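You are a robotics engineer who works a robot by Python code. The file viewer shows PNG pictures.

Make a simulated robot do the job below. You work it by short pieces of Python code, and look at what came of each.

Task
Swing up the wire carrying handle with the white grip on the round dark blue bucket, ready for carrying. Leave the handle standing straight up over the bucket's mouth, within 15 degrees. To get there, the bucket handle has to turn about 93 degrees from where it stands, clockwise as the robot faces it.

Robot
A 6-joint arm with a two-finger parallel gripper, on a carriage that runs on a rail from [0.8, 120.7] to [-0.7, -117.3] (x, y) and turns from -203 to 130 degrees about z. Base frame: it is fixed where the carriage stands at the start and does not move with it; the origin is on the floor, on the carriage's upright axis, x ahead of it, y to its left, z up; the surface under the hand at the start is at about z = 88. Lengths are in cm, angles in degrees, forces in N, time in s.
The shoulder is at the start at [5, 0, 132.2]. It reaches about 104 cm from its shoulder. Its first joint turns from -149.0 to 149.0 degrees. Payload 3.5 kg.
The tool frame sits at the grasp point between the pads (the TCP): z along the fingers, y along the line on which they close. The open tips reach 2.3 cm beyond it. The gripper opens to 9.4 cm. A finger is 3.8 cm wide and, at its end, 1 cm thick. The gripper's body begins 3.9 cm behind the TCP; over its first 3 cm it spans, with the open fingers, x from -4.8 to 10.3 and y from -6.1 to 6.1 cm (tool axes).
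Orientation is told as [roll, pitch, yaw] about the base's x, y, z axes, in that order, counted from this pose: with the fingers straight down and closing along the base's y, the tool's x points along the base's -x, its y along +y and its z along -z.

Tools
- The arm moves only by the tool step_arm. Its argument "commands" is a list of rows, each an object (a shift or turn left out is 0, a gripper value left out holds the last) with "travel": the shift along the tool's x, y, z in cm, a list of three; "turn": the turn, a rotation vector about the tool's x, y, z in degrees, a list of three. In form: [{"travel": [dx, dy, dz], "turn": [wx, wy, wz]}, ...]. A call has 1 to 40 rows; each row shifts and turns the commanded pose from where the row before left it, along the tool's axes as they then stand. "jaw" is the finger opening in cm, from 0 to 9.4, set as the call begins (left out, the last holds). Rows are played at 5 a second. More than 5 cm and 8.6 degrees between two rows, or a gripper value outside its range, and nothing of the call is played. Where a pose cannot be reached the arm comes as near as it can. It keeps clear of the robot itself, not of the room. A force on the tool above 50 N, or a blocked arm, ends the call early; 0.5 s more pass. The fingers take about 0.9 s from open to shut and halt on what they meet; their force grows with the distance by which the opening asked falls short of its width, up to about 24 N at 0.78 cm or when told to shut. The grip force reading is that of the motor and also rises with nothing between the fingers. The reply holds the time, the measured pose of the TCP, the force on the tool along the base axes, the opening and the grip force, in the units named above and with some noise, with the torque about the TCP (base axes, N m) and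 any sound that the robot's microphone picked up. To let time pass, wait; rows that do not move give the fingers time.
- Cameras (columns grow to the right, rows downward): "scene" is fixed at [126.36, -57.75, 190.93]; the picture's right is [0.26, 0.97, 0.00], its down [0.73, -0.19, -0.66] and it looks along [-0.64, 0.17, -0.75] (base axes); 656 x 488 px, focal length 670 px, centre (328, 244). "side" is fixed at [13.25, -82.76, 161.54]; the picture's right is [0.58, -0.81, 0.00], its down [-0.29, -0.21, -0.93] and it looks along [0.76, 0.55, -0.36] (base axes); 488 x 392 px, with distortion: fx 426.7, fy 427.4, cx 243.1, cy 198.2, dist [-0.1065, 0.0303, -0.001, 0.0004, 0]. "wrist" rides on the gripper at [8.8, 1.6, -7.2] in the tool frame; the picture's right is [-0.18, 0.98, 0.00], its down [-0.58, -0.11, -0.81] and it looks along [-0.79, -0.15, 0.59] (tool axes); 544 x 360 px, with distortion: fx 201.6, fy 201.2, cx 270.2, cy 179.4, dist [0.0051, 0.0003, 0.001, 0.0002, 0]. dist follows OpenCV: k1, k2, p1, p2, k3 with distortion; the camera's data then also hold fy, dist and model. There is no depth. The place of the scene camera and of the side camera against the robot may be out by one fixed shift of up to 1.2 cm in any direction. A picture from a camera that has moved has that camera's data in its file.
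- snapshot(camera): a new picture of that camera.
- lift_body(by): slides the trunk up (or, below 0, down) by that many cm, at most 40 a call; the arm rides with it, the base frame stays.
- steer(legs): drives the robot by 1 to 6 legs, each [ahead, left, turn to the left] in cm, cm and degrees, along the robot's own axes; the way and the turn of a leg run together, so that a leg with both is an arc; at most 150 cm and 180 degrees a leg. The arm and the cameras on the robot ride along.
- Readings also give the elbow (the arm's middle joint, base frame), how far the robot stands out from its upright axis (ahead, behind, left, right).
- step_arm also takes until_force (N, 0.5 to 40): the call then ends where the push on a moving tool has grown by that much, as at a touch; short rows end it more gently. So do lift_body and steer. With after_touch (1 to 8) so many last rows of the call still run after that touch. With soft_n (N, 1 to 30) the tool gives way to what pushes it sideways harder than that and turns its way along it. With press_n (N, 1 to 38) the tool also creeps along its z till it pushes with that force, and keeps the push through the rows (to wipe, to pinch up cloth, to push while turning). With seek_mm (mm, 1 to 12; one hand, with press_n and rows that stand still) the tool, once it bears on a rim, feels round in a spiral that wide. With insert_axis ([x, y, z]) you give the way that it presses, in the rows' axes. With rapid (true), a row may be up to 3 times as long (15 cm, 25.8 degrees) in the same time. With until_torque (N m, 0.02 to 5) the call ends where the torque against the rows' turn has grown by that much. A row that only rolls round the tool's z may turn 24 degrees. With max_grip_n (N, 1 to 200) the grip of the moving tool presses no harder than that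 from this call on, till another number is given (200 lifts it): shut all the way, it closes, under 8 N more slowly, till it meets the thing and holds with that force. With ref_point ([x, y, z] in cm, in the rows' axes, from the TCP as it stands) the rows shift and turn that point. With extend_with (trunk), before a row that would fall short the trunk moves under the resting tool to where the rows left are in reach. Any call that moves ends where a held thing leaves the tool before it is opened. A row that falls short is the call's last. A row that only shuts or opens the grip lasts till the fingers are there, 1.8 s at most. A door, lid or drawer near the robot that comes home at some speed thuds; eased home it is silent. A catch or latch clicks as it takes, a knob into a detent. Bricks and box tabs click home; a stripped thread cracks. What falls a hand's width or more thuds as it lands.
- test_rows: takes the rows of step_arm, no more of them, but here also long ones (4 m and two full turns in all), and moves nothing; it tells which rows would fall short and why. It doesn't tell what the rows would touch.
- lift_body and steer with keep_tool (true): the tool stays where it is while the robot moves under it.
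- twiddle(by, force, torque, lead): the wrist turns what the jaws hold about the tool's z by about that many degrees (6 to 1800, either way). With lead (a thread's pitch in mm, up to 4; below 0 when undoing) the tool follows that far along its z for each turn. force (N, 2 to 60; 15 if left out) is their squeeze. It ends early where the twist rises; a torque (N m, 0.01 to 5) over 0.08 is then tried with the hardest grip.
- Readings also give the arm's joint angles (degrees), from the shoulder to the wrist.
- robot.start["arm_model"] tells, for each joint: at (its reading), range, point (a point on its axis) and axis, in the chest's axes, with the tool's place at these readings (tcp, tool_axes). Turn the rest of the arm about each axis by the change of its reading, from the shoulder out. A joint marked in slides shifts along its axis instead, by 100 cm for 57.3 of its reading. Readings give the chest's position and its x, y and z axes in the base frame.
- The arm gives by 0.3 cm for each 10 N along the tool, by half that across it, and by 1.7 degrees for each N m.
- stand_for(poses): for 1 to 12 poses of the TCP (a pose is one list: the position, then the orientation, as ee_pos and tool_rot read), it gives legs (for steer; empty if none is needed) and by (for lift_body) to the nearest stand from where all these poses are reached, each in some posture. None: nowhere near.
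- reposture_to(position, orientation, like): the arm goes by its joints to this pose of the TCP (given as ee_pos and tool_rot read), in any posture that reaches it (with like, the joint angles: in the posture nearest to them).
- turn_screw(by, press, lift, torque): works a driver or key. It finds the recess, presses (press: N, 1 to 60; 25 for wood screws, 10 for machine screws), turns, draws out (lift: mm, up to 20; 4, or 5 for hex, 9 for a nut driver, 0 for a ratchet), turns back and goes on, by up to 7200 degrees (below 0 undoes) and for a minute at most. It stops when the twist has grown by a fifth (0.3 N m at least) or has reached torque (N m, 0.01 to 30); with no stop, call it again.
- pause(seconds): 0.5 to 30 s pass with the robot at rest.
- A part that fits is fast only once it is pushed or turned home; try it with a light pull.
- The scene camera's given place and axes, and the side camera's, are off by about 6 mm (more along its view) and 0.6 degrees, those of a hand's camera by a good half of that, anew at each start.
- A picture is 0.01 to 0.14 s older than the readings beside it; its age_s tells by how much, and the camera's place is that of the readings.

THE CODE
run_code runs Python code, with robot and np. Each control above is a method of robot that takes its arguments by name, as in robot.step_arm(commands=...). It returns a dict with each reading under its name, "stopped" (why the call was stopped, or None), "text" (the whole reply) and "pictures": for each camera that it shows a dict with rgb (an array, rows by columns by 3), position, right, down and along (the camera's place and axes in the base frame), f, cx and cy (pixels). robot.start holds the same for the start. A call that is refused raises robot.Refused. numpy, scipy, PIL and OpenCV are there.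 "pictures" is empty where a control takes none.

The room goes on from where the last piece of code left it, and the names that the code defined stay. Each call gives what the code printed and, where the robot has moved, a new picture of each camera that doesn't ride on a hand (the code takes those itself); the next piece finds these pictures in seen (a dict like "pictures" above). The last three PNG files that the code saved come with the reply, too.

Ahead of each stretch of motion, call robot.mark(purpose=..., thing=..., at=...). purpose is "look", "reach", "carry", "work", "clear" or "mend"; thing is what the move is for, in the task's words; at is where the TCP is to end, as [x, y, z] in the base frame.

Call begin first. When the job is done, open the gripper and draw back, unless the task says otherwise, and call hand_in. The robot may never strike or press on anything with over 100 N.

Request:
begin()

```text
The code runs in /workdir/runs/start0.
t: 0.0
ee_pos: [60.39, 0.75, 114.95]
tool_rot: [0.0, 0.1, 0.0]
force: [1.0, -0.9, -0.1]
wrist_torque: [0.01, -0.01, 0.02]
gripper_width: 9.4
gripper_force: 0.1
joint angles: [-0.8, 0.0, 4.4, 4.4, 0.0, -90.0, 0.8]
elbow: [50.74, 0.4, 132.37]
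trunk travel left (down, up): [-84.7, 12.3]
robot x, y, heading: [0.29, 0.08, -0.4]
stands out: [65.3, 28.7, 141.8, 138.3]
chest position: [-0.01, 0.06, 132.19]
chest axes: [[1.0, 0.0, 0.0], [0.0, 1.0, 0.0], [0.0, 0.0, 1.0]]
at 0 s; pictures: scene, side
```

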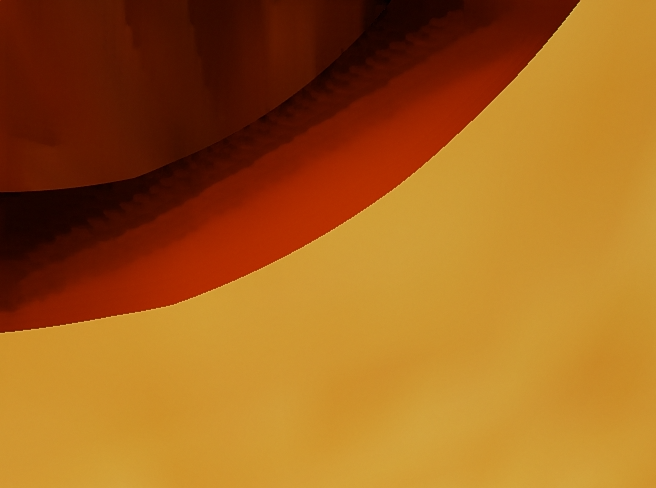

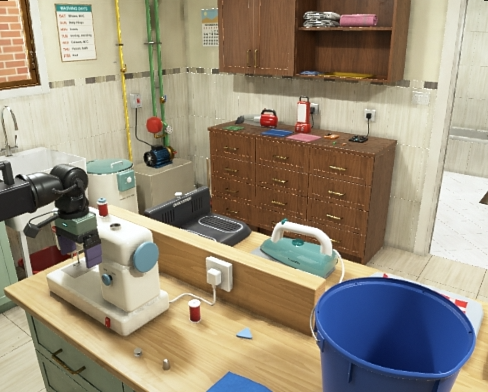

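```python
from PIL import Image
import json
print({k:(v if k not in('pictures',) else list(v)) for k,v in robot.start.items()})
def save(p,name,s=2):
    im=Image.fromarray(p['rgb']); im=im.resize((im.width*s,im.height*s),Image.LANCZOS); im.save(name)
r=robot.snapshot(camera='side'); S0=r['pictures']['side']; save(S0,'side0.png',3)
print({k:v for k,v in S0.items() if k!='rgb'})
r=robot.snapshot(camera='wrist'); W0=r['pictures']['wrist']; save(W0,'w0.png',2)
print({k:v for k,v in W0.items() if k!='rgb'})
```

```text
{'stopped': None, 'text': 't: 0.0\nee_pos: [60.39, 0.75, 114.95]\ntool_rot: [0.0, 0.1, 0.0]\nforce: [1.0, -0.9, -0.1]\nwrist_torque: [0.01, -0.01, 0.02]\ngripper_width: 9.4\ngripper_force: 0.1\njoint angles: [-0.8, 0.0, 4.4, 4.4, 0.0, -90.0, 0.8]\nelbow: [50.74, 0.4, 132.37]\ntrunk travel left (down, up): [-84.7, 12.3]\nrobot x, y, heading: [0.29, 0.08, -0.4]\nstands out: [65.3, 28.7, 141.8, 138.3]\nchest position: [-0.01, 0.06, 132.19]\nchest axes: [[1.0, 0.0, 0.0], [0.0, 1.0, 0.0], [0.0, 0.0, 1.0]]', 't': 0.0, 'ee_pos': [60.39, 0.75, 114.95], 'tool_rot': [0.0, 0.1, 0.0], 'force': [1.0, -0.9, -0.1], 'wrist_torque': [0.01, -0.01, 0.02], 'gripper_width': 9.4, 'gripper_force': 0.1, 'joint angles': [-0.8, 0.0, 4.4, 4.4, 0.0, -90.0, 0.8], 'elbow': [50.74, 0.4, 132.37], 'trunk travel left (down, up)': [-84.7, 12.3], 'robot x, y, heading': [0.29, 0.08, -0.4], 'stands out': [65.3, 28.7, 141.8, 138.3], 'chest position': [-0.01, 0.06, 132.19], 'chest axes': [[1.0, 0.0, 0.0], [0.0, 1.0, 0.0], [0.0, 0.0, 1.0]], 'pictures': ['scene', 'wrist', 'side'], 'arm_model': {'at': [-0.81, 0.0, 4.43, 4.43, -0.01, -89.98, 0.81], 'range': [[-147.0, 147.0], [0.0, 0.0], [0.0, 14.0], [0.0, 14.0], [-164.0, 164.0], [-115.0, 115.0], [-172.0, 172.0]], 'point': [[5.0, 0.0, -11.0], [5.0, 0.0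, 0.0], [40.73, 0.5, 0.0], [50.46, 0.64, 0.0], [50.46, 0.64, 0.0], [60.45, 0.78, 0.0], [60.46, 0.78, -6.5]], 'axis': [[0.0, 0.0, -1.0], [0.0, 0.0, 0.0], [0.9999, 0.0141, 0.0], [0.9999, 0.0141, 0.0], [0.9999, 0.0141, 0.0], [0.0141, -0.9999, 0.0002], [0.0004, -0.0002, -1.0]], 'slides': [False, False, True, True, False, False, False], 'tcp': [60.46, 0.78, -17.2], 'tool_axes': [[-1.0, 0.0, -0.0004], [0.0, 1.0, -0.0002], [0.0004, -0.0002, -1.0]]}}
{'position': array([ 13.25, -82.76, 161.54]), 'right': array([ 0.5849, -0.8111,  0.    ]), 'down': array([-0.2924, -0.2109, -0.9328]), 'along': array([ 0.7565,  0.5456, -0.3605]), 'f': 426.7, 'cx': 243.1, 'cy': 198.2, 'fy': 427.4, 'dist': array([-0.1065,  0.0303, -0.001 ,  0.0004,  0.    ]), 'model': 'radial', 'age_s': 0.092}
{'position': array([ 51.84,   2.25, 122.44]), 'right': array([1.829e-01, 9.831e-01, 2.000e-04]), 'down': array([ 0.582 , -0.1084,  0.8059]), 'along': array([ 0.7923, -0.1473, -0.5921]), 'f': 201.6, 'cx': 270.2, 'cy': 179.4, 'fy': 201.2, 'dist': array([0.0051, 0.0003, 0.001 , 0.0002, 0.    ]), 'model': 'radial', 'age_s': 0.109}
at 0 s; pictures: side0.png, w0.png
```

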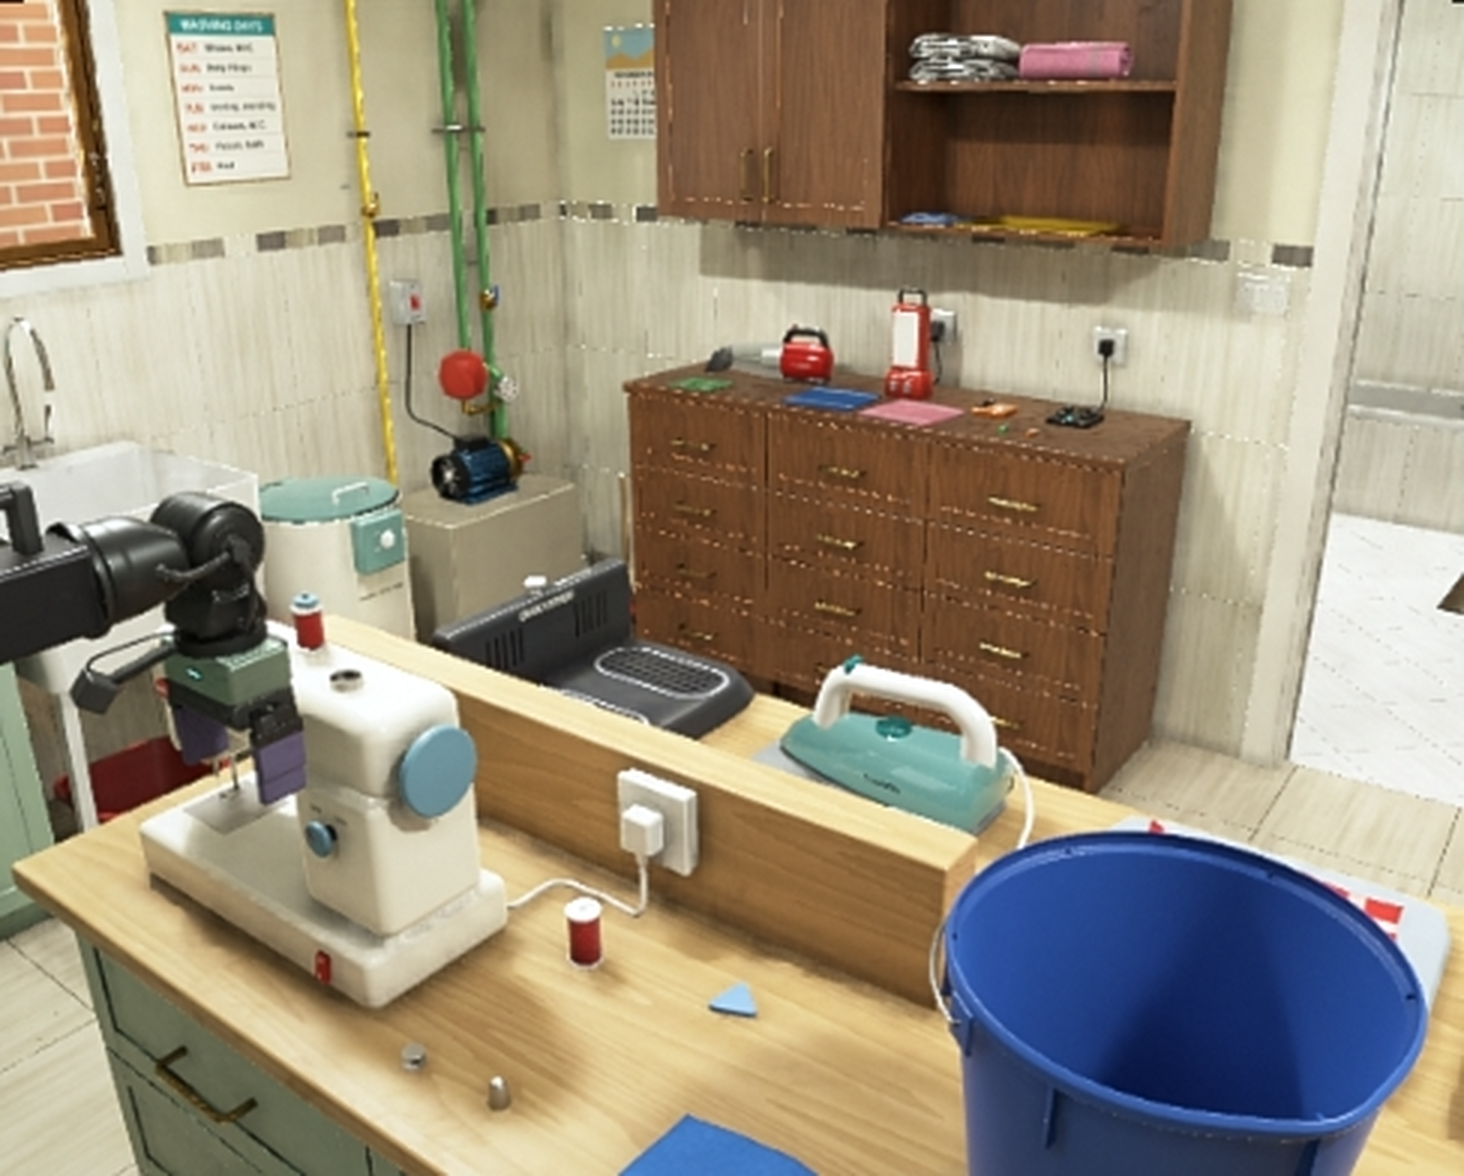

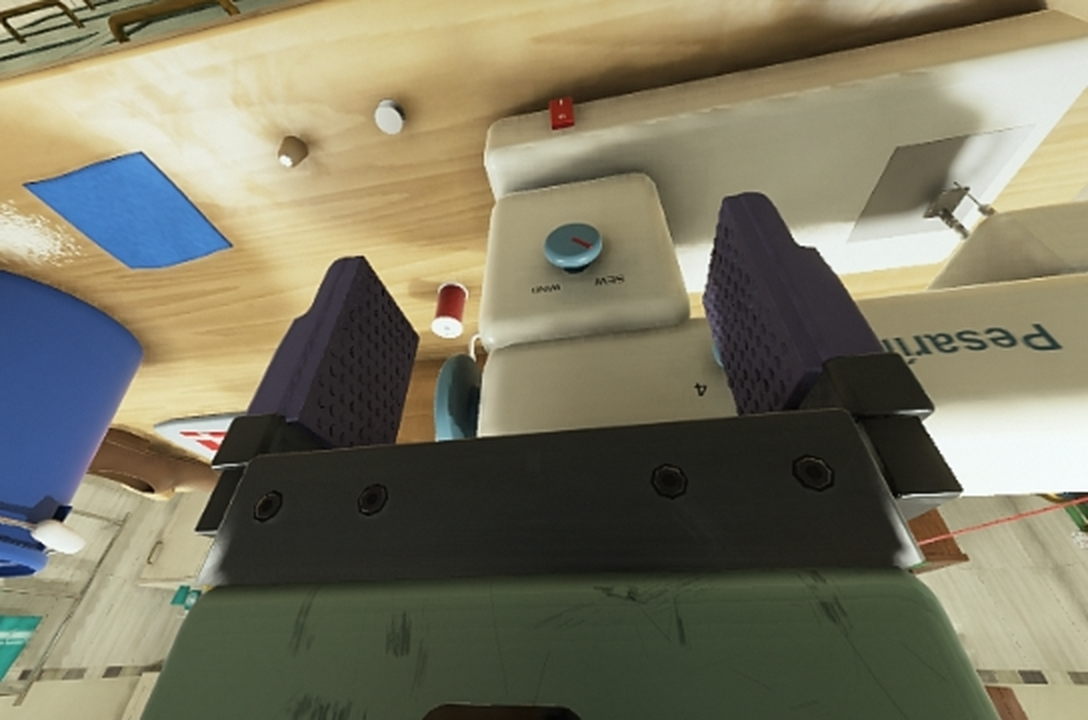

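```python
import cv2
def crop(p,box,name,s=6,rot=False):
    im=Image.fromarray(p['rgb']).crop(box); im=im.resize((im.width*s,im.height*s),Image.BICUBIC)
    if rot: im=im.rotate(180)
    im.save(name)
crop(S0,(290,260,488,392),'c1.png',7)
crop(W0,(0,120,110,320),'c2.png',6)
r=robot.snapshot(camera='scene'); save(r['pictures']['scene'],'sc.png',1)
```

```text
at 0 s; pictures: c1.png, c2.png, sc.png
```

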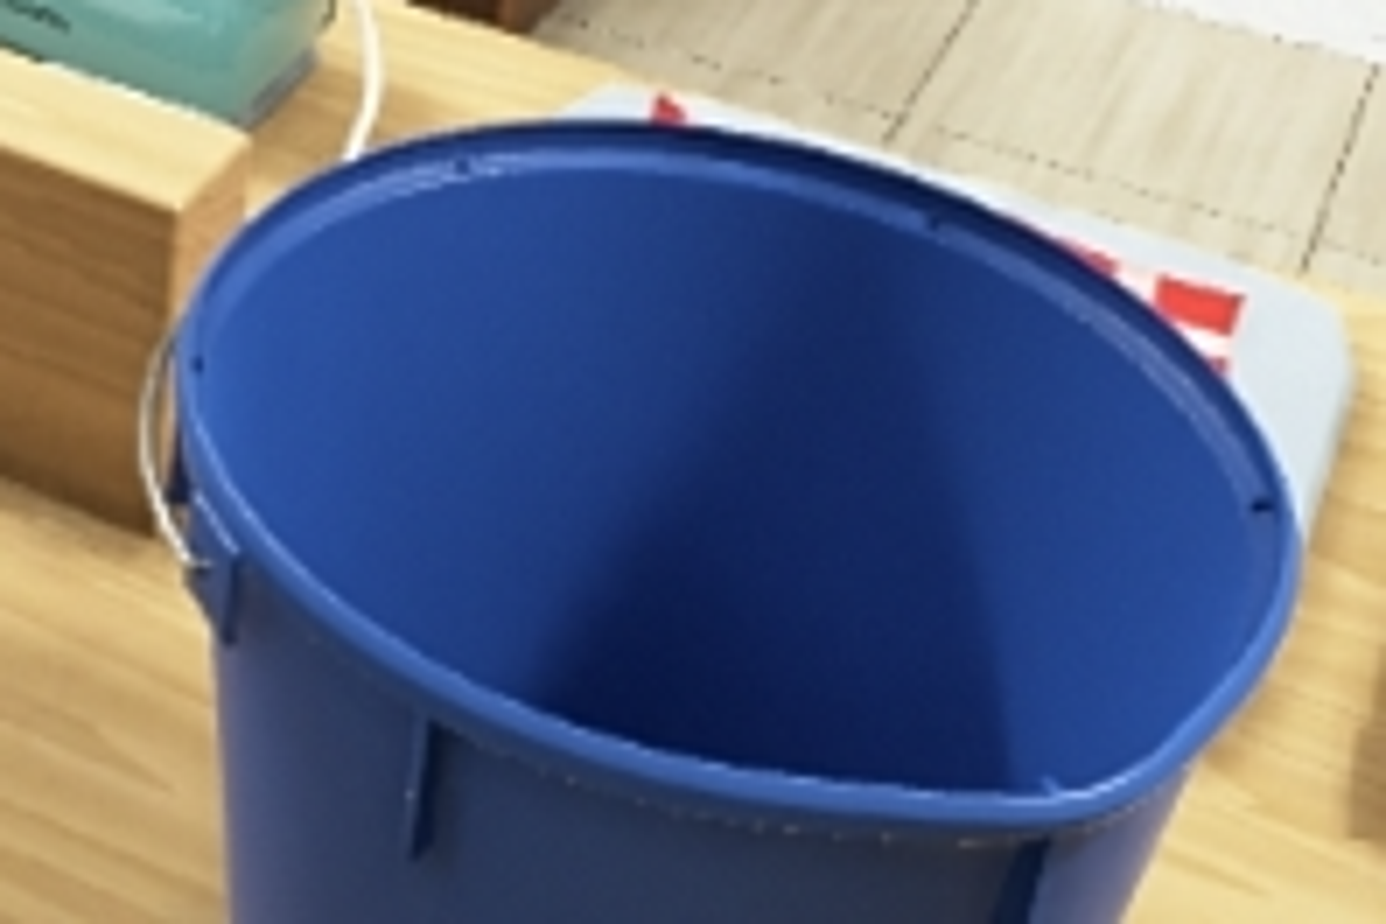

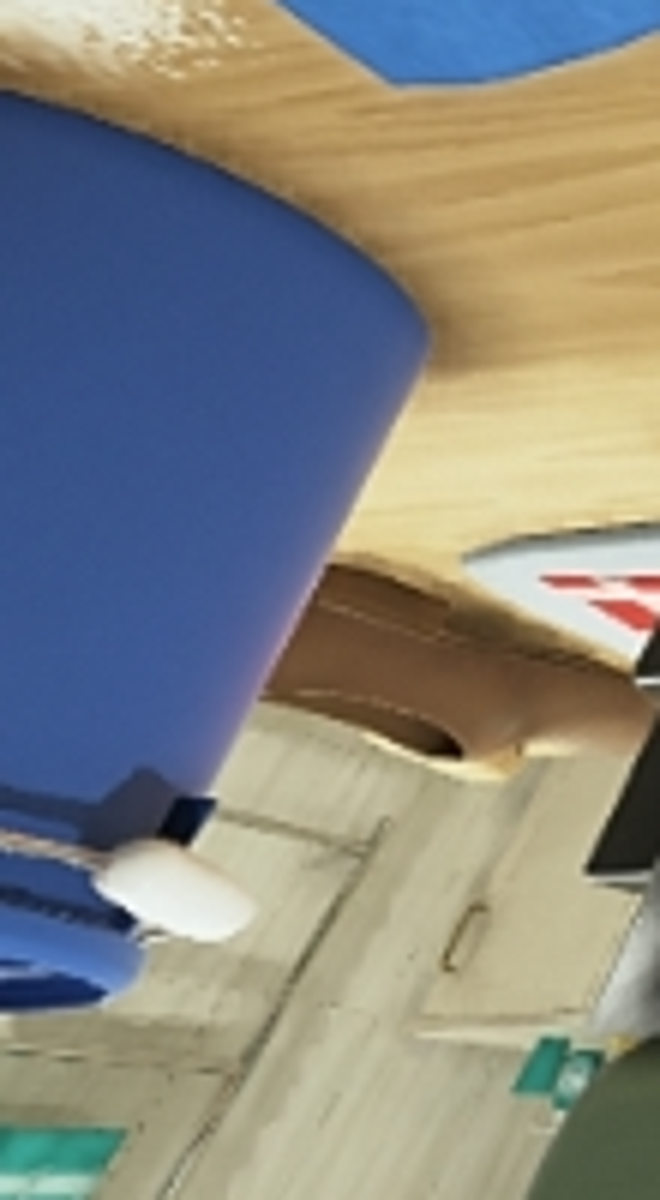

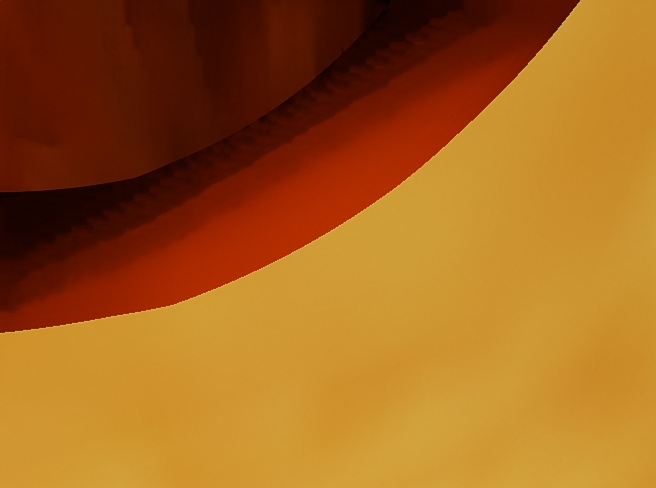

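```python
from scipy.optimize import least_squares
def K(p): return np.array([[p['f'],0,p['cx']],[0,p.get('fy',p['f']),p['cy']],[0,0,1.]])
def Rm(p): return np.array([p['right'],p['down'],p['along']])
def ray(p,uv):
    x=cv2.undistortPoints(np.array([[uv]],float),K(p),np.array(p.get('dist',np.zeros(5)),float))[0,0]
    d=Rm(p).T@np.array([x[0],x[1],1]); return d/np.linalg.norm(d)
def proj(p,P):
    P=np.atleast_2d(np.array(P,float)); Q=(P-p['position'])@Rm(p).T
    return cv2.projectPoints(Q,np.zeros(3),np.zeros(3),K(p),np.array(p.get('dist',np.zeros(5)),float))[0][:,0]
def onz(p,uv,z):
    d=ray(p,uv); return p['position']+d*(z-p['position'][2])/d[2]
def tri(obs):
    A=np.zeros((3,3));b=np.zeros(3)
    for p,uv in obs:
        d=ray(p,uv);M=np.eye(3)-np.outer(d,d);A+=M;b+=M@p['position']
    X=np.linalg.solve(A,b); return X,[np.round(proj(p,X)[0]-uv,1) for p,uv in obs]
c1=lambda x,y:(290+(x+.5)/7-.5,260+(y+.5)/7-.5)
c2=lambda x,y:((x+.5)/6-.5,120+(y+.5)/6-.5)
rim=[c1(*q) for q in [(177,370),(200,290),(260,212),(350,160),(470,128),(600,119),(750,133),(900,170),(1050,238),(1180,335),(1260,430),(1298,540),(1270,650),(1190,755),(1080,812),(900,812),(700,782),(500,715),(350,635),(230,520)]]
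for z in (108,110,112,114,116,118):
    P=np.array([onz(S0,q,z) for q in rim])
    f=least_squares(lambda c:np.hypot(P[:,0]-c[0],P[:,1]-c[1])-c[2],[80,-60,14])
    print(z,f.x.round(1),np.std(f.fun).round(2),'lug',onz(S0,c1(200,568),z-3).round(1),'grip',onz(W0,c2(175,890),z-3).round(1), 'rimedge',onz(W0,c2(135,985),z).round(1))
# check points
print(tri([(S0,(414/3,1054/3)),(W0,(387/2,117/2))]))
print(tri([(S0,(499/3,1085/3)),(W0,(288/2,158/2))]))
print(tri([(S0,(583/3,910/3)),(W0,(447/2,326/2))]))
print(tri([(S0,(690/3,1116/3)),(W0,(233/2,246/2))]))
P=np.array([onz(W0,c2(*q),88) for q in [(0,90),(100,115),(200,155),(300,210),(380,268),(425,320)]]);print(P)
```

```text
108 [ 88.5 -66.2  16. ] 0.26 lug [ 76.9 -55.2 105. ] grip [111.4 -95.7 105. ] rimedge [ 121.4 -110.1  108. ]
110 [ 85.7 -66.8  15.4] 0.25 lug [ 74.7 -56.2 107. ] grip [104.6 -84.5 107. ] rimedge [111.8 -94.5 110. ]
112 [ 82.8 -67.5  14.8] 0.24 lug [ 72.4 -57.2 109. ] grip [ 97.8 -73.2 109. ] rimedge [102.1 -79.  112. ]
114 [ 80.  -68.1  14.2] 0.23 lug [ 70.2 -58.2 111. ] grip [ 90.9 -62.  111. ] rimedge [ 92.5 -63.4 114. ]
116 [ 77.2 -68.7  13.6] 0.22 lug [ 67.9 -59.1 113. ] grip [ 84.1 -50.8 113. ] rimedge [ 82.9 -47.8 116. ]
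118 [ 74.4 -69.3  13. ] 0.21 lug [ 65.7 -60.1 115. ] grip [ 77.3 -39.5 115. ] rimedge [ 73.2 -32.3 118. ]
(array([ 64.65825915, -12.63195116,  88.1871967 ]), [array([-2.9,  2.6]), array([0.7, 6.6])])
(array([ 65.65657381, -21.82729122,  89.2180344 ]), [array([-2.5,  2.7]), array([1.2, 5.4])])
(array([ 84.5308557 , -14.62081325,  92.45678084]), [array([-0.7,  1.6]), array([0.3, 2. ])])
(array([ 73.47937072, -35.06716554,  87.5858831 ]), [array([-1.6,  2.5]), array([0.8, 3.2])])
[[ 70.56168987 -61.61748264  88.        ]
 [ 72.1856569  -59.51117253  88.        ]
 [ 74.52853478 -58.17629512  88.        ]
 [ 77.77617978 -57.64658632  88.        ]
 [ 81.40201027 -58.08619489  88.        ]
 [ 84.81791743 -59.71090147  88.        ]]
at 0 s; pictures: none, as the robot has not moved
```

```python
from scipy.spatial.transform import Rotation as Ro
R0=np.diag([-1.,1,-1])
def rpy2R(r): return Ro.from_euler('xyz',r,degrees=True).as_matrix()@R0
def R2rpy(R): return Ro.from_matrix(R@R0.T).as_euler('xyz',degrees=True)
def rot(ax,deg): return Ro.from_rotvec(np.array(ax,float)/np.linalg.norm(ax)*np.radians(deg)).as_matrix()
Z=np.array([0,0,1.])
def ik(P,R,yc):
    Wp=P-17.2*R[:,2]; d=Wp[:2]-np.array([5,yc]); az=np.degrees(np.arctan2(d[1],d[0])); L=np.hypot(*d)
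    Rl=rot(Z,-az)@R; z=Rl[:,2]; out=[]
    for s in(-1,1):
        q6=s*np.degrees(np.arccos(z[0])); q5=np.degrees(np.arctan2(-s*z[1],s*z[2]))
        Rb=rot([1,0,0],q5)@rot([0,-1,0],q6+90)@R0
        M=Rb.T@Rl; q7=np.degrees(np.arctan2(M[1,0],M[0,0]))
        out.append(np.round([q5,q6,q7]))
    return round(-az),round(L,1),Wp.round(1),out
C=np.array([78.2,-68.5,112.5]); azA=-43
a=np.array([np.cos(np.radians(azA)),np.sin(np.radians(azA)),0]); n=np.cross(Z,a)
def pose(th,psi,Rh=15.5,off=0):
    rad=rot(a,th)@n; zt=a*np.cos(np.radians(psi))-rad*np.sin(np.radians(psi)); xt=rad*np.cos(np.radians(psi))+a*np.sin(np.radians(psi))
    return C+Rh*rad+off*a,np.array([xt,np.cross(zt,xt),zt]).T
for yc in(-25,-40):
  for psi in (30,45,55):
    print(yc,psi)
    for th in(-3,30,60,90): print('  ',th,ik(*pose(th,psi),yc))
print(robot.test_rows(commands=[{'travel':[0,0,20]}])['text'])
print(robot.test_rows(commands=[{'travel':[0,0,-10]}])['text'])
```

```text
-25 30
   -3 (11, np.float64(80.3), array([ 83.7, -40.7, 111.2]), [array([-92., -62., 178.]), array([88., 62., -2.])])
   30 (13, np.float64(78.6), array([ 81.5, -43.1, 124.6]), [array([ -73.,  -57., -163.]), array([107.,  57.,  17.])])
   60 (19, np.float64(74.7), array([ 75.5, -49.5, 133.4]), [array([ -53.,  -46., -151.]), array([127.,  46.,  29.])])
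   90 (28, np.float64(70.7), array([ 67.3, -58.3, 136.6]), [array([ -24.,  -33., -152.]), array([156.,  33.,  28.])])
-25 45
   -3 (10, np.float64(84.5), array([ 88.1, -40. , 111.1]), [array([-92., -78., 178.]), array([88., 78., -2.])])
   30 (12, np.float64(82.6), array([ 85.6, -42.7, 126.3]), [array([ -68.,  -73., -165.]), array([112.,  73.,  15.])])
   60 (19, np.float64(77.9), array([ 78.7, -50.1, 136.5]), [array([ -45.,  -60., -156.]), array([135.,  60.,  24.])])
   90 (29, np.float64(73.3), array([ 69.3, -60.2, 140.2]), [array([ -14.,  -47., -160.]), array([166.,  47.,  20.])])
-25 55
   -3 (10, np.float64(87.5), array([ 91.1, -40.2, 111. ]), [array([-92., -88., 178.]), array([88., 88., -2.])])
   30 (12, np.float64(85.4), array([ 88.5, -43. , 127.3]), [array([ -66.,  -83., -165.]), array([114.,  83.,  15.])])
   60 (19, np.float64(80.4), array([ 81.1, -51. , 138.1]), [array([ -41.,  -69., -158.]), array([139.,  69.,  22.])])
   90 (29, np.float64(75.5), array([ 71. , -61.8, 142.1]), [array([ -10.,  -56., -163.]), array([170.,  56.,  17.])])
-40 30
   -3 (1, np.float64(78.7), array([ 83.7, -40.7, 111.2]), [array([-92., -72., 178.]), array([88., 72., -2.])])
   30 (2, np.float64(76.6), array([ 81.5, -43.1, 124.6]), [array([ -74.,  -68., -159.]), array([106.,  68.,  21.])])
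   60 (8, np.float64(71.2), array([ 75.5, -49.5, 133.4]), [array([ -58.,  -56., -143.]), array([122.,  56.,  37.])])
   90 (16, np.float64(64.9), array([ 67.3, -58.3, 136.6]), [array([ -38.,  -39., -135.]), array([142.,  39.,  45.])])
-40 45
   -3 (0, np.float64(83.1), array([ 88.1, -40. , 111.1]), [array([-92., -88., 178.]), array([88., 88., -2.])])
   30 (2, np.float64(80.7), array([ 85.6, -42.7, 126.3]), [array([ -69.,  -83., -161.]), array([111.,  83.,  19.])])
   60 (8, np.float64(74.4), array([ 78.7, -50.1, 136.5]), [array([ -49.,  -68., -147.]), array([131.,  68.,  33.])])
   90 (17, np.float64(67.4), array([ 69.3, -60.2, 140.2]), [array([ -23.,  -50., -146.]), array([157.,  50.,  34.])])
-40 55
   -3 (0, np.float64(86.1), array([ 91.1, -40.2, 111. ]), [array([-92., -98., 178.]), array([88., 98., -2.])])
   30 (2, np.float64(83.5), array([ 88.5, -43. , 127.3]), [array([ -66.,  -92., -161.]), array([114.,  92.,  19.])])
   60 (8, np.float64(76.9), array([ 81.1, -51. , 138.1]), [array([ -43.,  -76., -149.]), array([137.,  76.,  31.])])
   90 (18, np.float64(69.5), array([ 71. , -61.8, 142.1]), [array([ -16.,  -59., -151.]), array([164.,  59.,  29.])])
would fall short: row 1 (row 1: the arm can't take that pose from this posture; short by 19.9 cm and 0.0 degrees; the last pose is in reach with the trunk moved by -20.0 cm; with extend_with the robot looks for a place from which the rows are in reach)
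would fall short: row 1 (row 1: the arm can't take that pose from this posture; short by 10.1 cm and 0.0 degrees; the last pose is in reach with the trunk moved by 10.0 cm; with extend_with the robot looks for a place from which the rows are in reach)
at 0 s; pictures: scene, side
```

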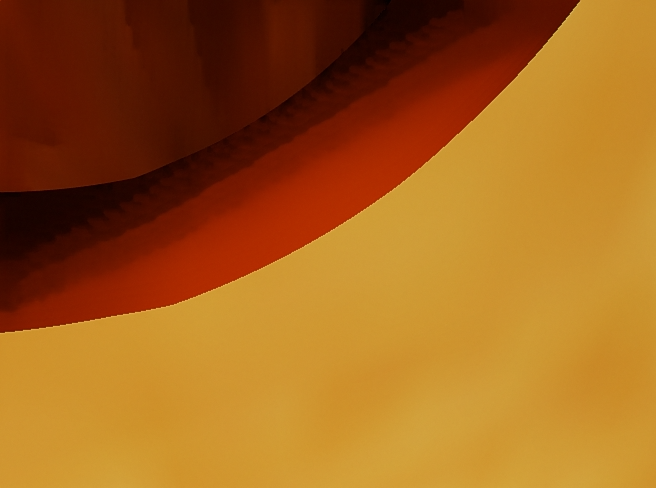

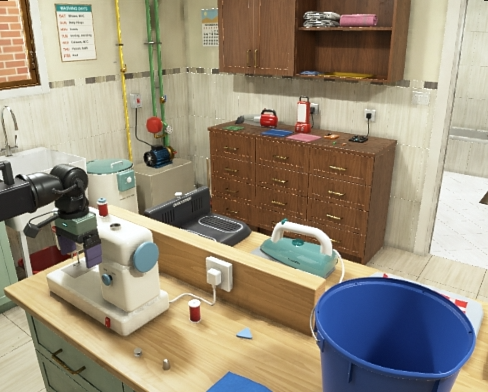

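```python
for rows in ([{'travel':[0,0,-1]}],[{'travel':[0,0,-3]}],[{'travel':[0,0,-1]}]*8,[{'travel':[0,0,1]}]*20,[{'travel':[-5,-5,0]}],[{'turn':[0,-8,0]}]*5):
    r=robot.test_rows(commands=rows); print(rows[0],len(rows),{k:v for k,v in r.items() if k!='pictures'})
print([m for m in dir(robot) if not m.startswith('_')])
```

```text
{'travel': [0, 0, -1]} 1 {'stopped': None, 'text': "would fall short: row 1 (row 1: the arm can't take that pose from this posture; short by 1.0 cm and 0.0 degrees; no clear posture reaches the last pose from here; with extend_with the robot looks for a place from which the rows are in reach)", 'would fall short': "row 1 (row 1: the arm can't take that pose from this posture; short by 1.0 cm and 0.0 degrees; no clear posture reaches the last pose from here; with extend_with the robot looks for a place from which the rows are in reach)"}
{'travel': [0, 0, -3]} 1 {'stopped': None, 'text': "would fall short: row 1 (row 1: the arm can't take that pose from this posture; short by 3.1 cm and 0.0 degrees; no clear posture reaches the last pose from here; with extend_with the robot looks for a place from which the rows are in reach)", 'would fall short': "row 1 (row 1: the arm can't take that pose from this posture; short by 3.1 cm and 0.0 degrees; no clear posture reaches the last pose from here; with extend_with the robot looks for a place from which the rows are in reach)"}
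{'travel': [0, 0, -1]} 8 {'stopped': None, 'text': "would fall short: row 1, 2, 3, 4, 5, 6, 7, 8 (row 1: the arm can't take that pose from this posture; short by 1.0 cm and 0.0 degrees; no clear posture reaches the last pose from here; with extend_with the robot looks for a place from which the rows are in reach)", 'would fall short': "row 1, 2, 3, 4, 5, 6, 7, 8 (row 1: the arm can't take that pose from this posture; short by 1.0 cm and 0.0 degrees; no clear posture reaches the last pose from here; with extend_with the robot looks for a place from which the rows are in reach)"}
{'travel': [0, 0, 1]} 20 {'stopped': None, 'text': "would fall short: row 1, 2, 3, 4, 5, 6, 7, 8, 9, 10, 11, 12, 13, 14, 15, 16, 17, 18, 19, 20 (row 1: the arm can't take that pose from this posture; short by 1.0 cm and 0.0 degrees; the last pose is in reach with the trunk moved by -20.0 cm; with extend_with the robot looks for a place from which the rows are in reach)", 'would fall short': "row 1, 2, 3, 4, 5, 6, 7, 8, 9, 10, 11, 12, 13, 14, 15, 16, 17, 18, 19, 20 (row 1: the arm can't take that pose from this posture; short by 1.0 cm and 0.0 degrees; the last pose is in reach with the trunk moved by -20.0 cm; with extend_with the robot looks for a place from which the rows are in reach)"}
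{'travel': [-5, -5, 0]} 1 {'stopped': None, 'text': 'every row is in reach', 'every row is in reach': ''}
{'turn': [0, -8, 0]} 5 {'stopped': None, 'text': "would fall short: row 2, 3, 4, 5 (row 2: the arm can't take that pose from this posture; short by 0.1 cm and 8.0 degrees; no clear posture reaches the last pose from here; with extend_with the robot looks for a place from which the rows are in reach)", 'would fall short': "row 2, 3, 4, 5 (row 2: the arm can't take that pose from this posture; short by 0.1 cm and 8.0 degrees; no clear posture reaches the last pose from here; with extend_with the robot looks for a place from which the rows are in reach)"}
['Refused', 'start']
at 0 s; pictures: scene, side
```

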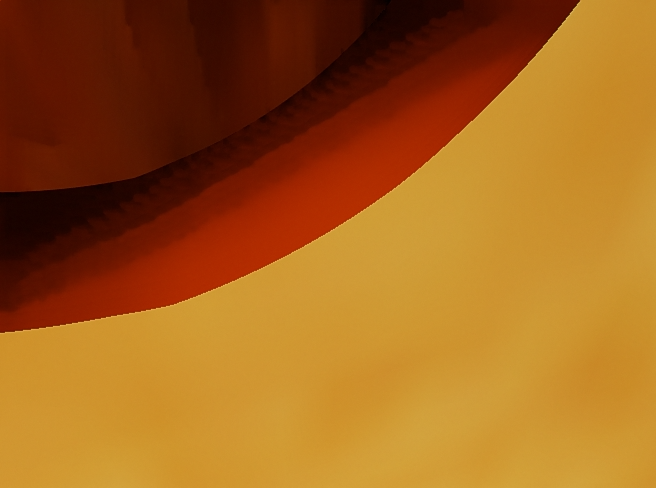

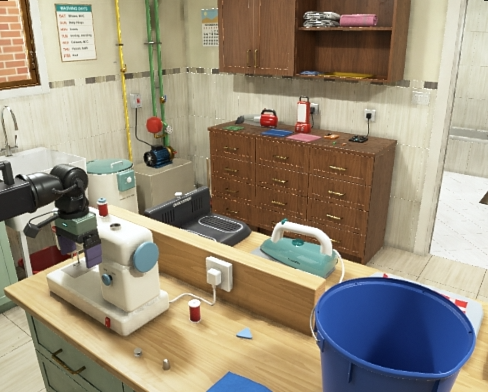

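```python
robot.mark(purpose='reach',thing='white grip of the bucket handle',at=[60.2,-32.3,115])
r=robot.steer(legs=[[0,-33,0]]); print(r['text'])
W1=robot.snapshot(camera='wrist')['pictures']['wrist']; save(W1,'w1.png',2)
S1=robot.snapshot(camera='side')['pictures']['side']; save(S1,'s1.png',3)
crop(W1,(0,150,180,340),'c3.png',6)
```

```text
t: 2.0
ee_pos: [60.23, -32.83, 114.94]
tool_rot: [0.1, 0.1, -0.1]
force: [0.2, -1.1, 0.0]
wrist_torque: [0.02, 0.01, -0.01]
gripper_width: 9.4
gripper_force: 0.0
joint angles: [-0.8, 0.0, 4.4, 4.4, 0.0, -90.0, 0.8]
elbow: [50.36, -33.03, 132.44]
trunk travel left (down, up): [-84.7, 12.3]
robot x, y, heading: [0.12, -33.57, -0.1]
stands out: [65.3, 28.7, 175.2, 104.9]
chest position: [-0.12, -33.49, 132.25]
chest axes: [[1.0, -0.0016, -0.0002], [0.0016, 1.0, 0.001], [0.0002, -0.001, 1.0]]
at 2 s; pictures: scene, side, w1.png, s1.png, c3.png
```

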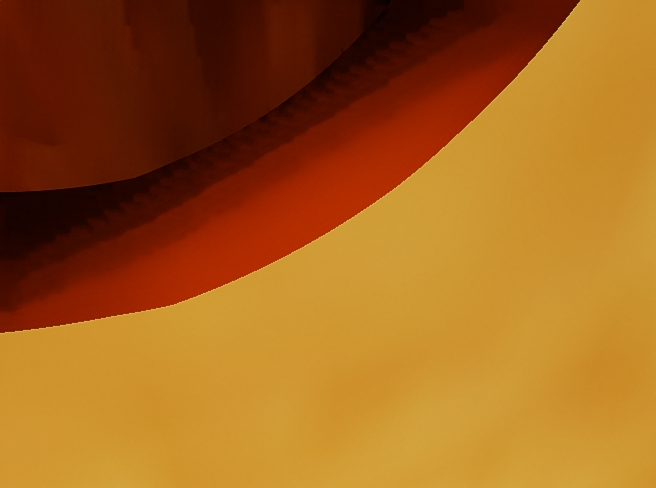

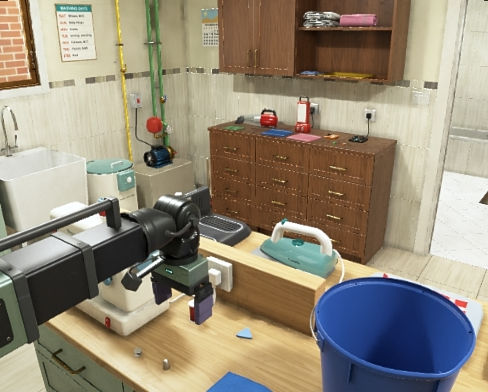

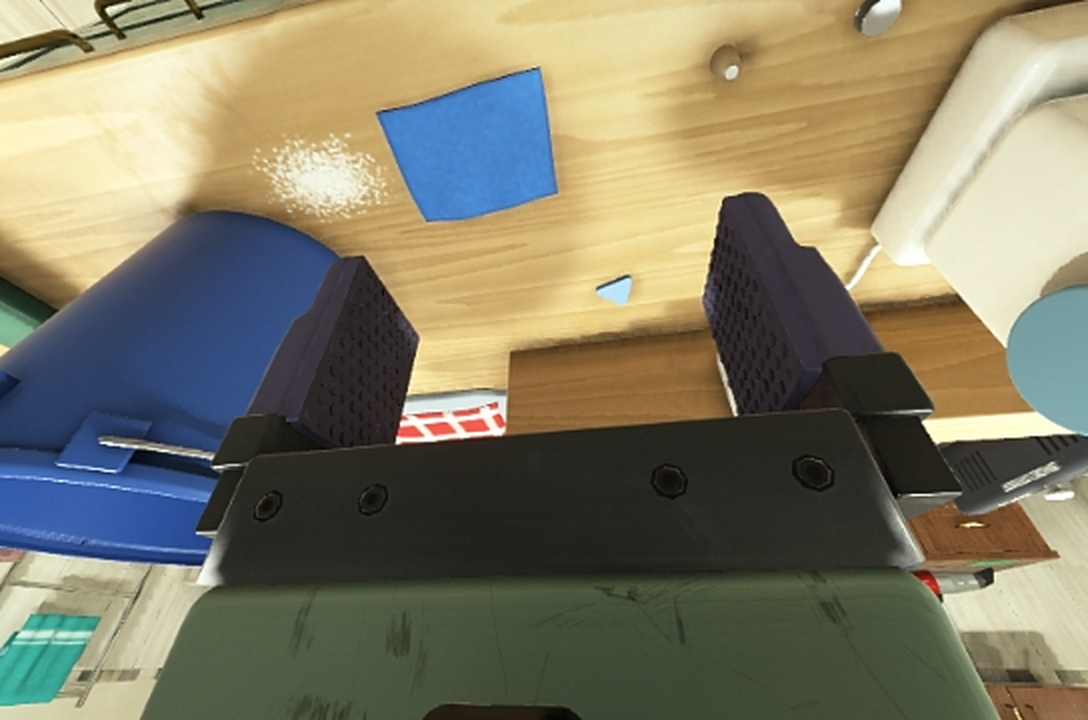

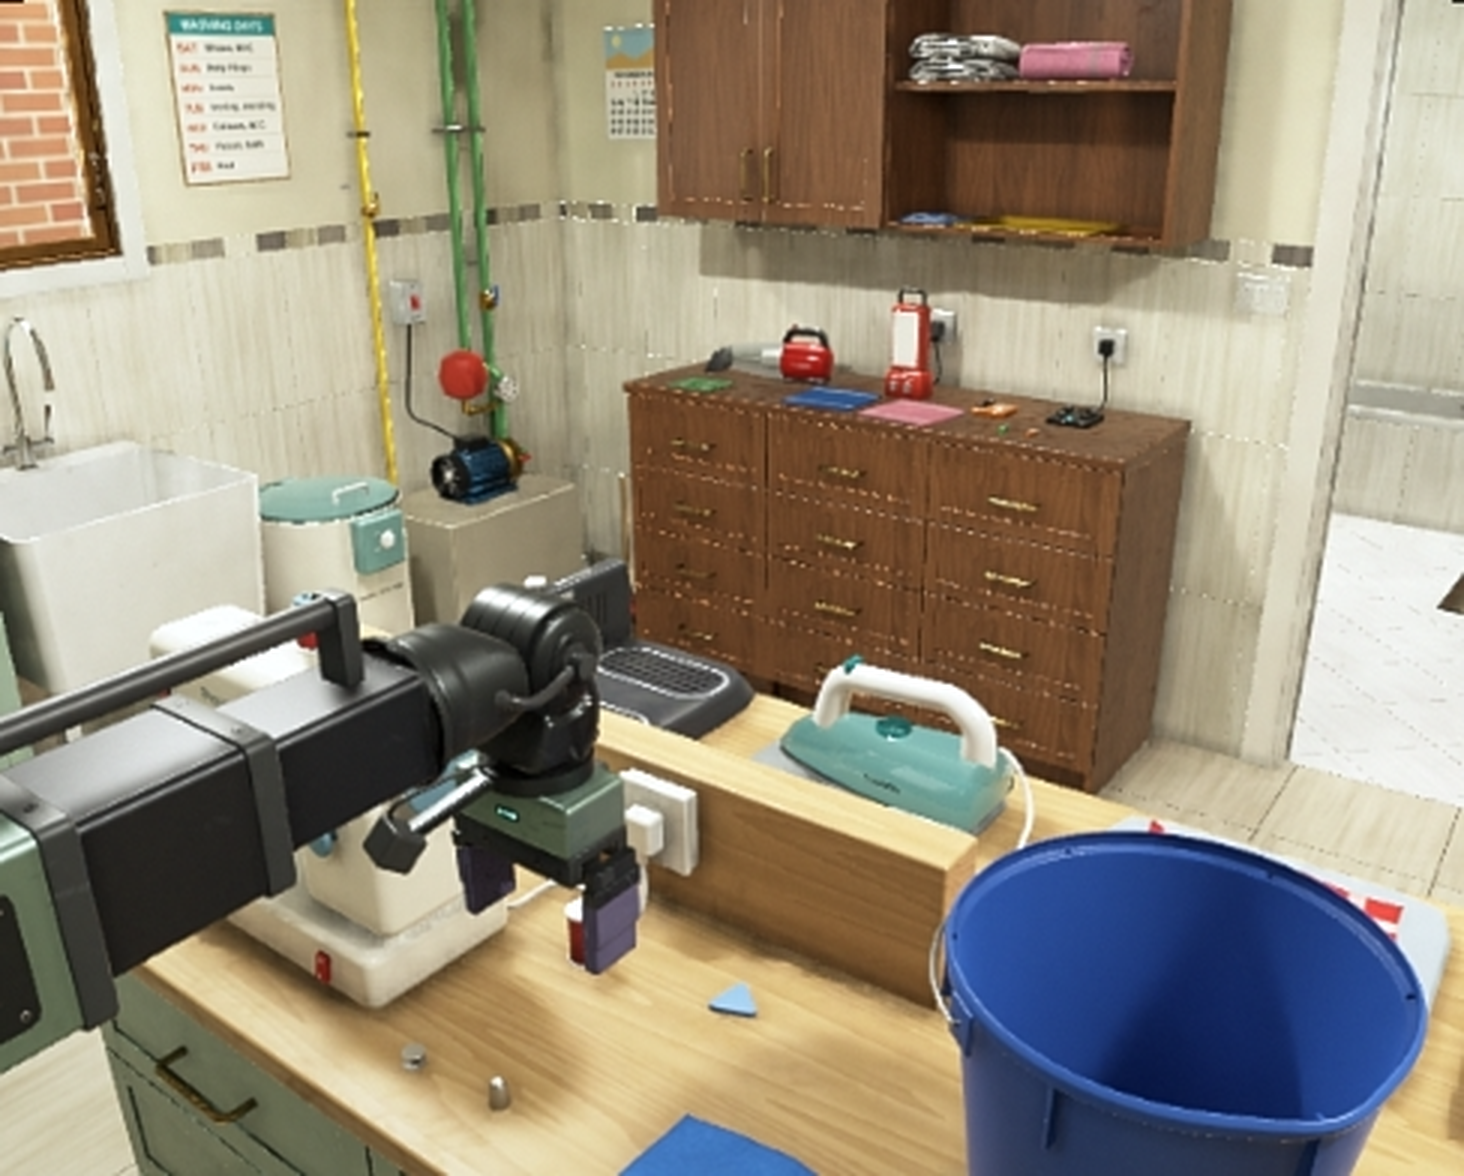

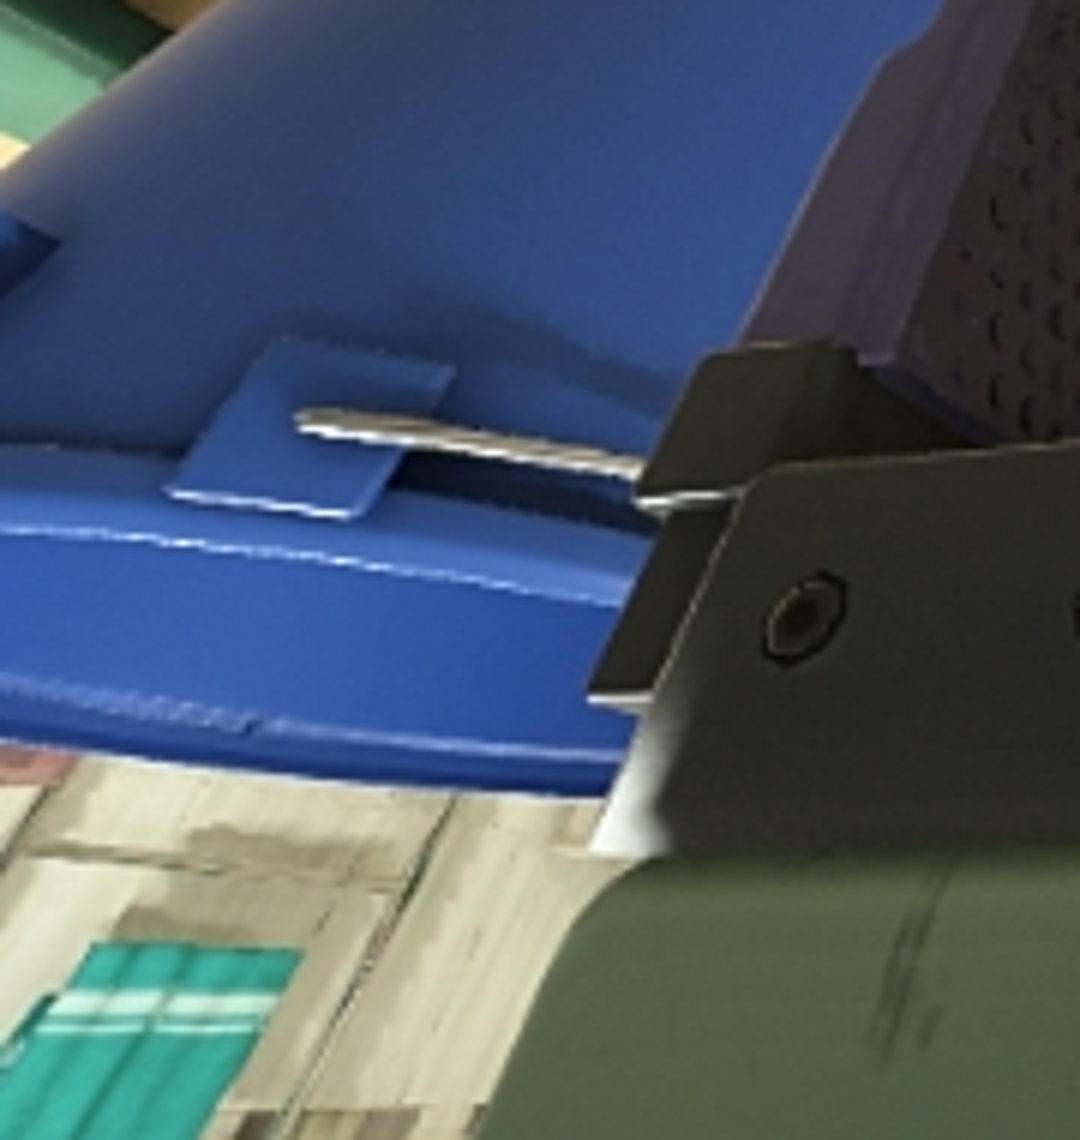

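```python
s3=lambda x,y:((x+.5)/3-.5,(y+.5)/3-.5)
w2=lambda x,y:((x+.5)/2-.5,(y+.5)/2-.5)
c3=lambda x,y:((x+.5)/6-.5,150+(y+.5)/6-.5)
crop(S1,(140,260,270,350),'c4.png',10)
pts=[[(S0,s3(414,1052)),(W0,w2(387,117)),(W1,w2(881,15))],
[(S0,s3(499,1080)),(W0,w2(286,160)),(W1,w2(731,72))],
[(S0,s3(690,1116)),(W0,w2(233,246)),(W1,w2(557,193))],
[(W0,w2(141,152)),(W1,w2(540,68))],[(W0,w2(24,185)),(W1,w2(377,113))],[(W0,w2(133,267)),(W1,w2(427,221))],
[(S0,s3(709,1005)),(W1,w2(630,277))],[(S0,s3(746,984)),(W1,w2(626,304))],[(S0,s3(757,1012)),(W1,w2(597,291))],
[(S0,s3(583,908)),(W0,w2(447,327))],
[(S0,c1(196,568)),(W1,c3(300,420))]]
for o in pts:
    print(tri(o), tri([q for q in o if q[0] is not S0])[0] if sum(q[0] is not S0 for q in o)>1 else '')
```

```text
(array([ 64.0011028 , -12.1423821 ,  89.07576757]), [array([-6.3,  1.4]), array([0.5, 4.6]), array([-10. ,   7.9])]) [ 63.14253767 -11.63391052  89.70385303]
(array([ 65.11061931, -21.20715371,  90.07325574]), [array([-6. ,  2.1]), array([1.6, 3.5]), array([-7.,  7.])]) [ 64.23390357 -20.60877404  90.68663839]
(array([ 73.14445949, -34.43565685,  87.58893722]), [array([-4.3,  2.5]), array([2.5, 1.7]), array([-3.6,  3.8])]) [ 72.02618417 -33.57715703  88.50549178]
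(array([ 62.21708993, -33.24977998,  88.76831808]), [array([-0.4, -0.6]), array([0.1, 0.8])]) [ 62.21708993 -33.24977998  88.76831808]
(array([ 62.77464707, -46.03251665,  88.79683051]), [array([-0.6, -0.7]), array([0.3, 0.9])]) [ 62.77464707 -46.03251665  88.79683051]
(array([ 72.53983276, -46.33789558,  88.47386471]), [array([-0.1, -0.2]), array([0.1, 0.2])]) [ 72.53983276 -46.33789558  88.47386471]
(array([ 86.91705678, -26.87120305,  85.79749668]), [array([-1.2,  2.3]), array([0.1, 2.9])]) 
(array([ 92.23380311, -27.31700332,  85.03213997]), [array([-0.8,  2. ]), array([0.3, 2.2])]) 
(array([ 88.59431049, -30.95520429,  85.77659156]), [array([-1.2,  2.6]), array([0.3, 2.9])]) 
(array([ 84.41067719, -14.57942995,  92.7464167 ]), [array([-0.8,  1.9]), array([0.4, 2.3])]) 
(array([ 67.60013784, -59.0979698 , 112.73927278]), [array([-0.6,  2.1]), array([0.9, 3.2])])
at 2 s; pictures: c4.png
```

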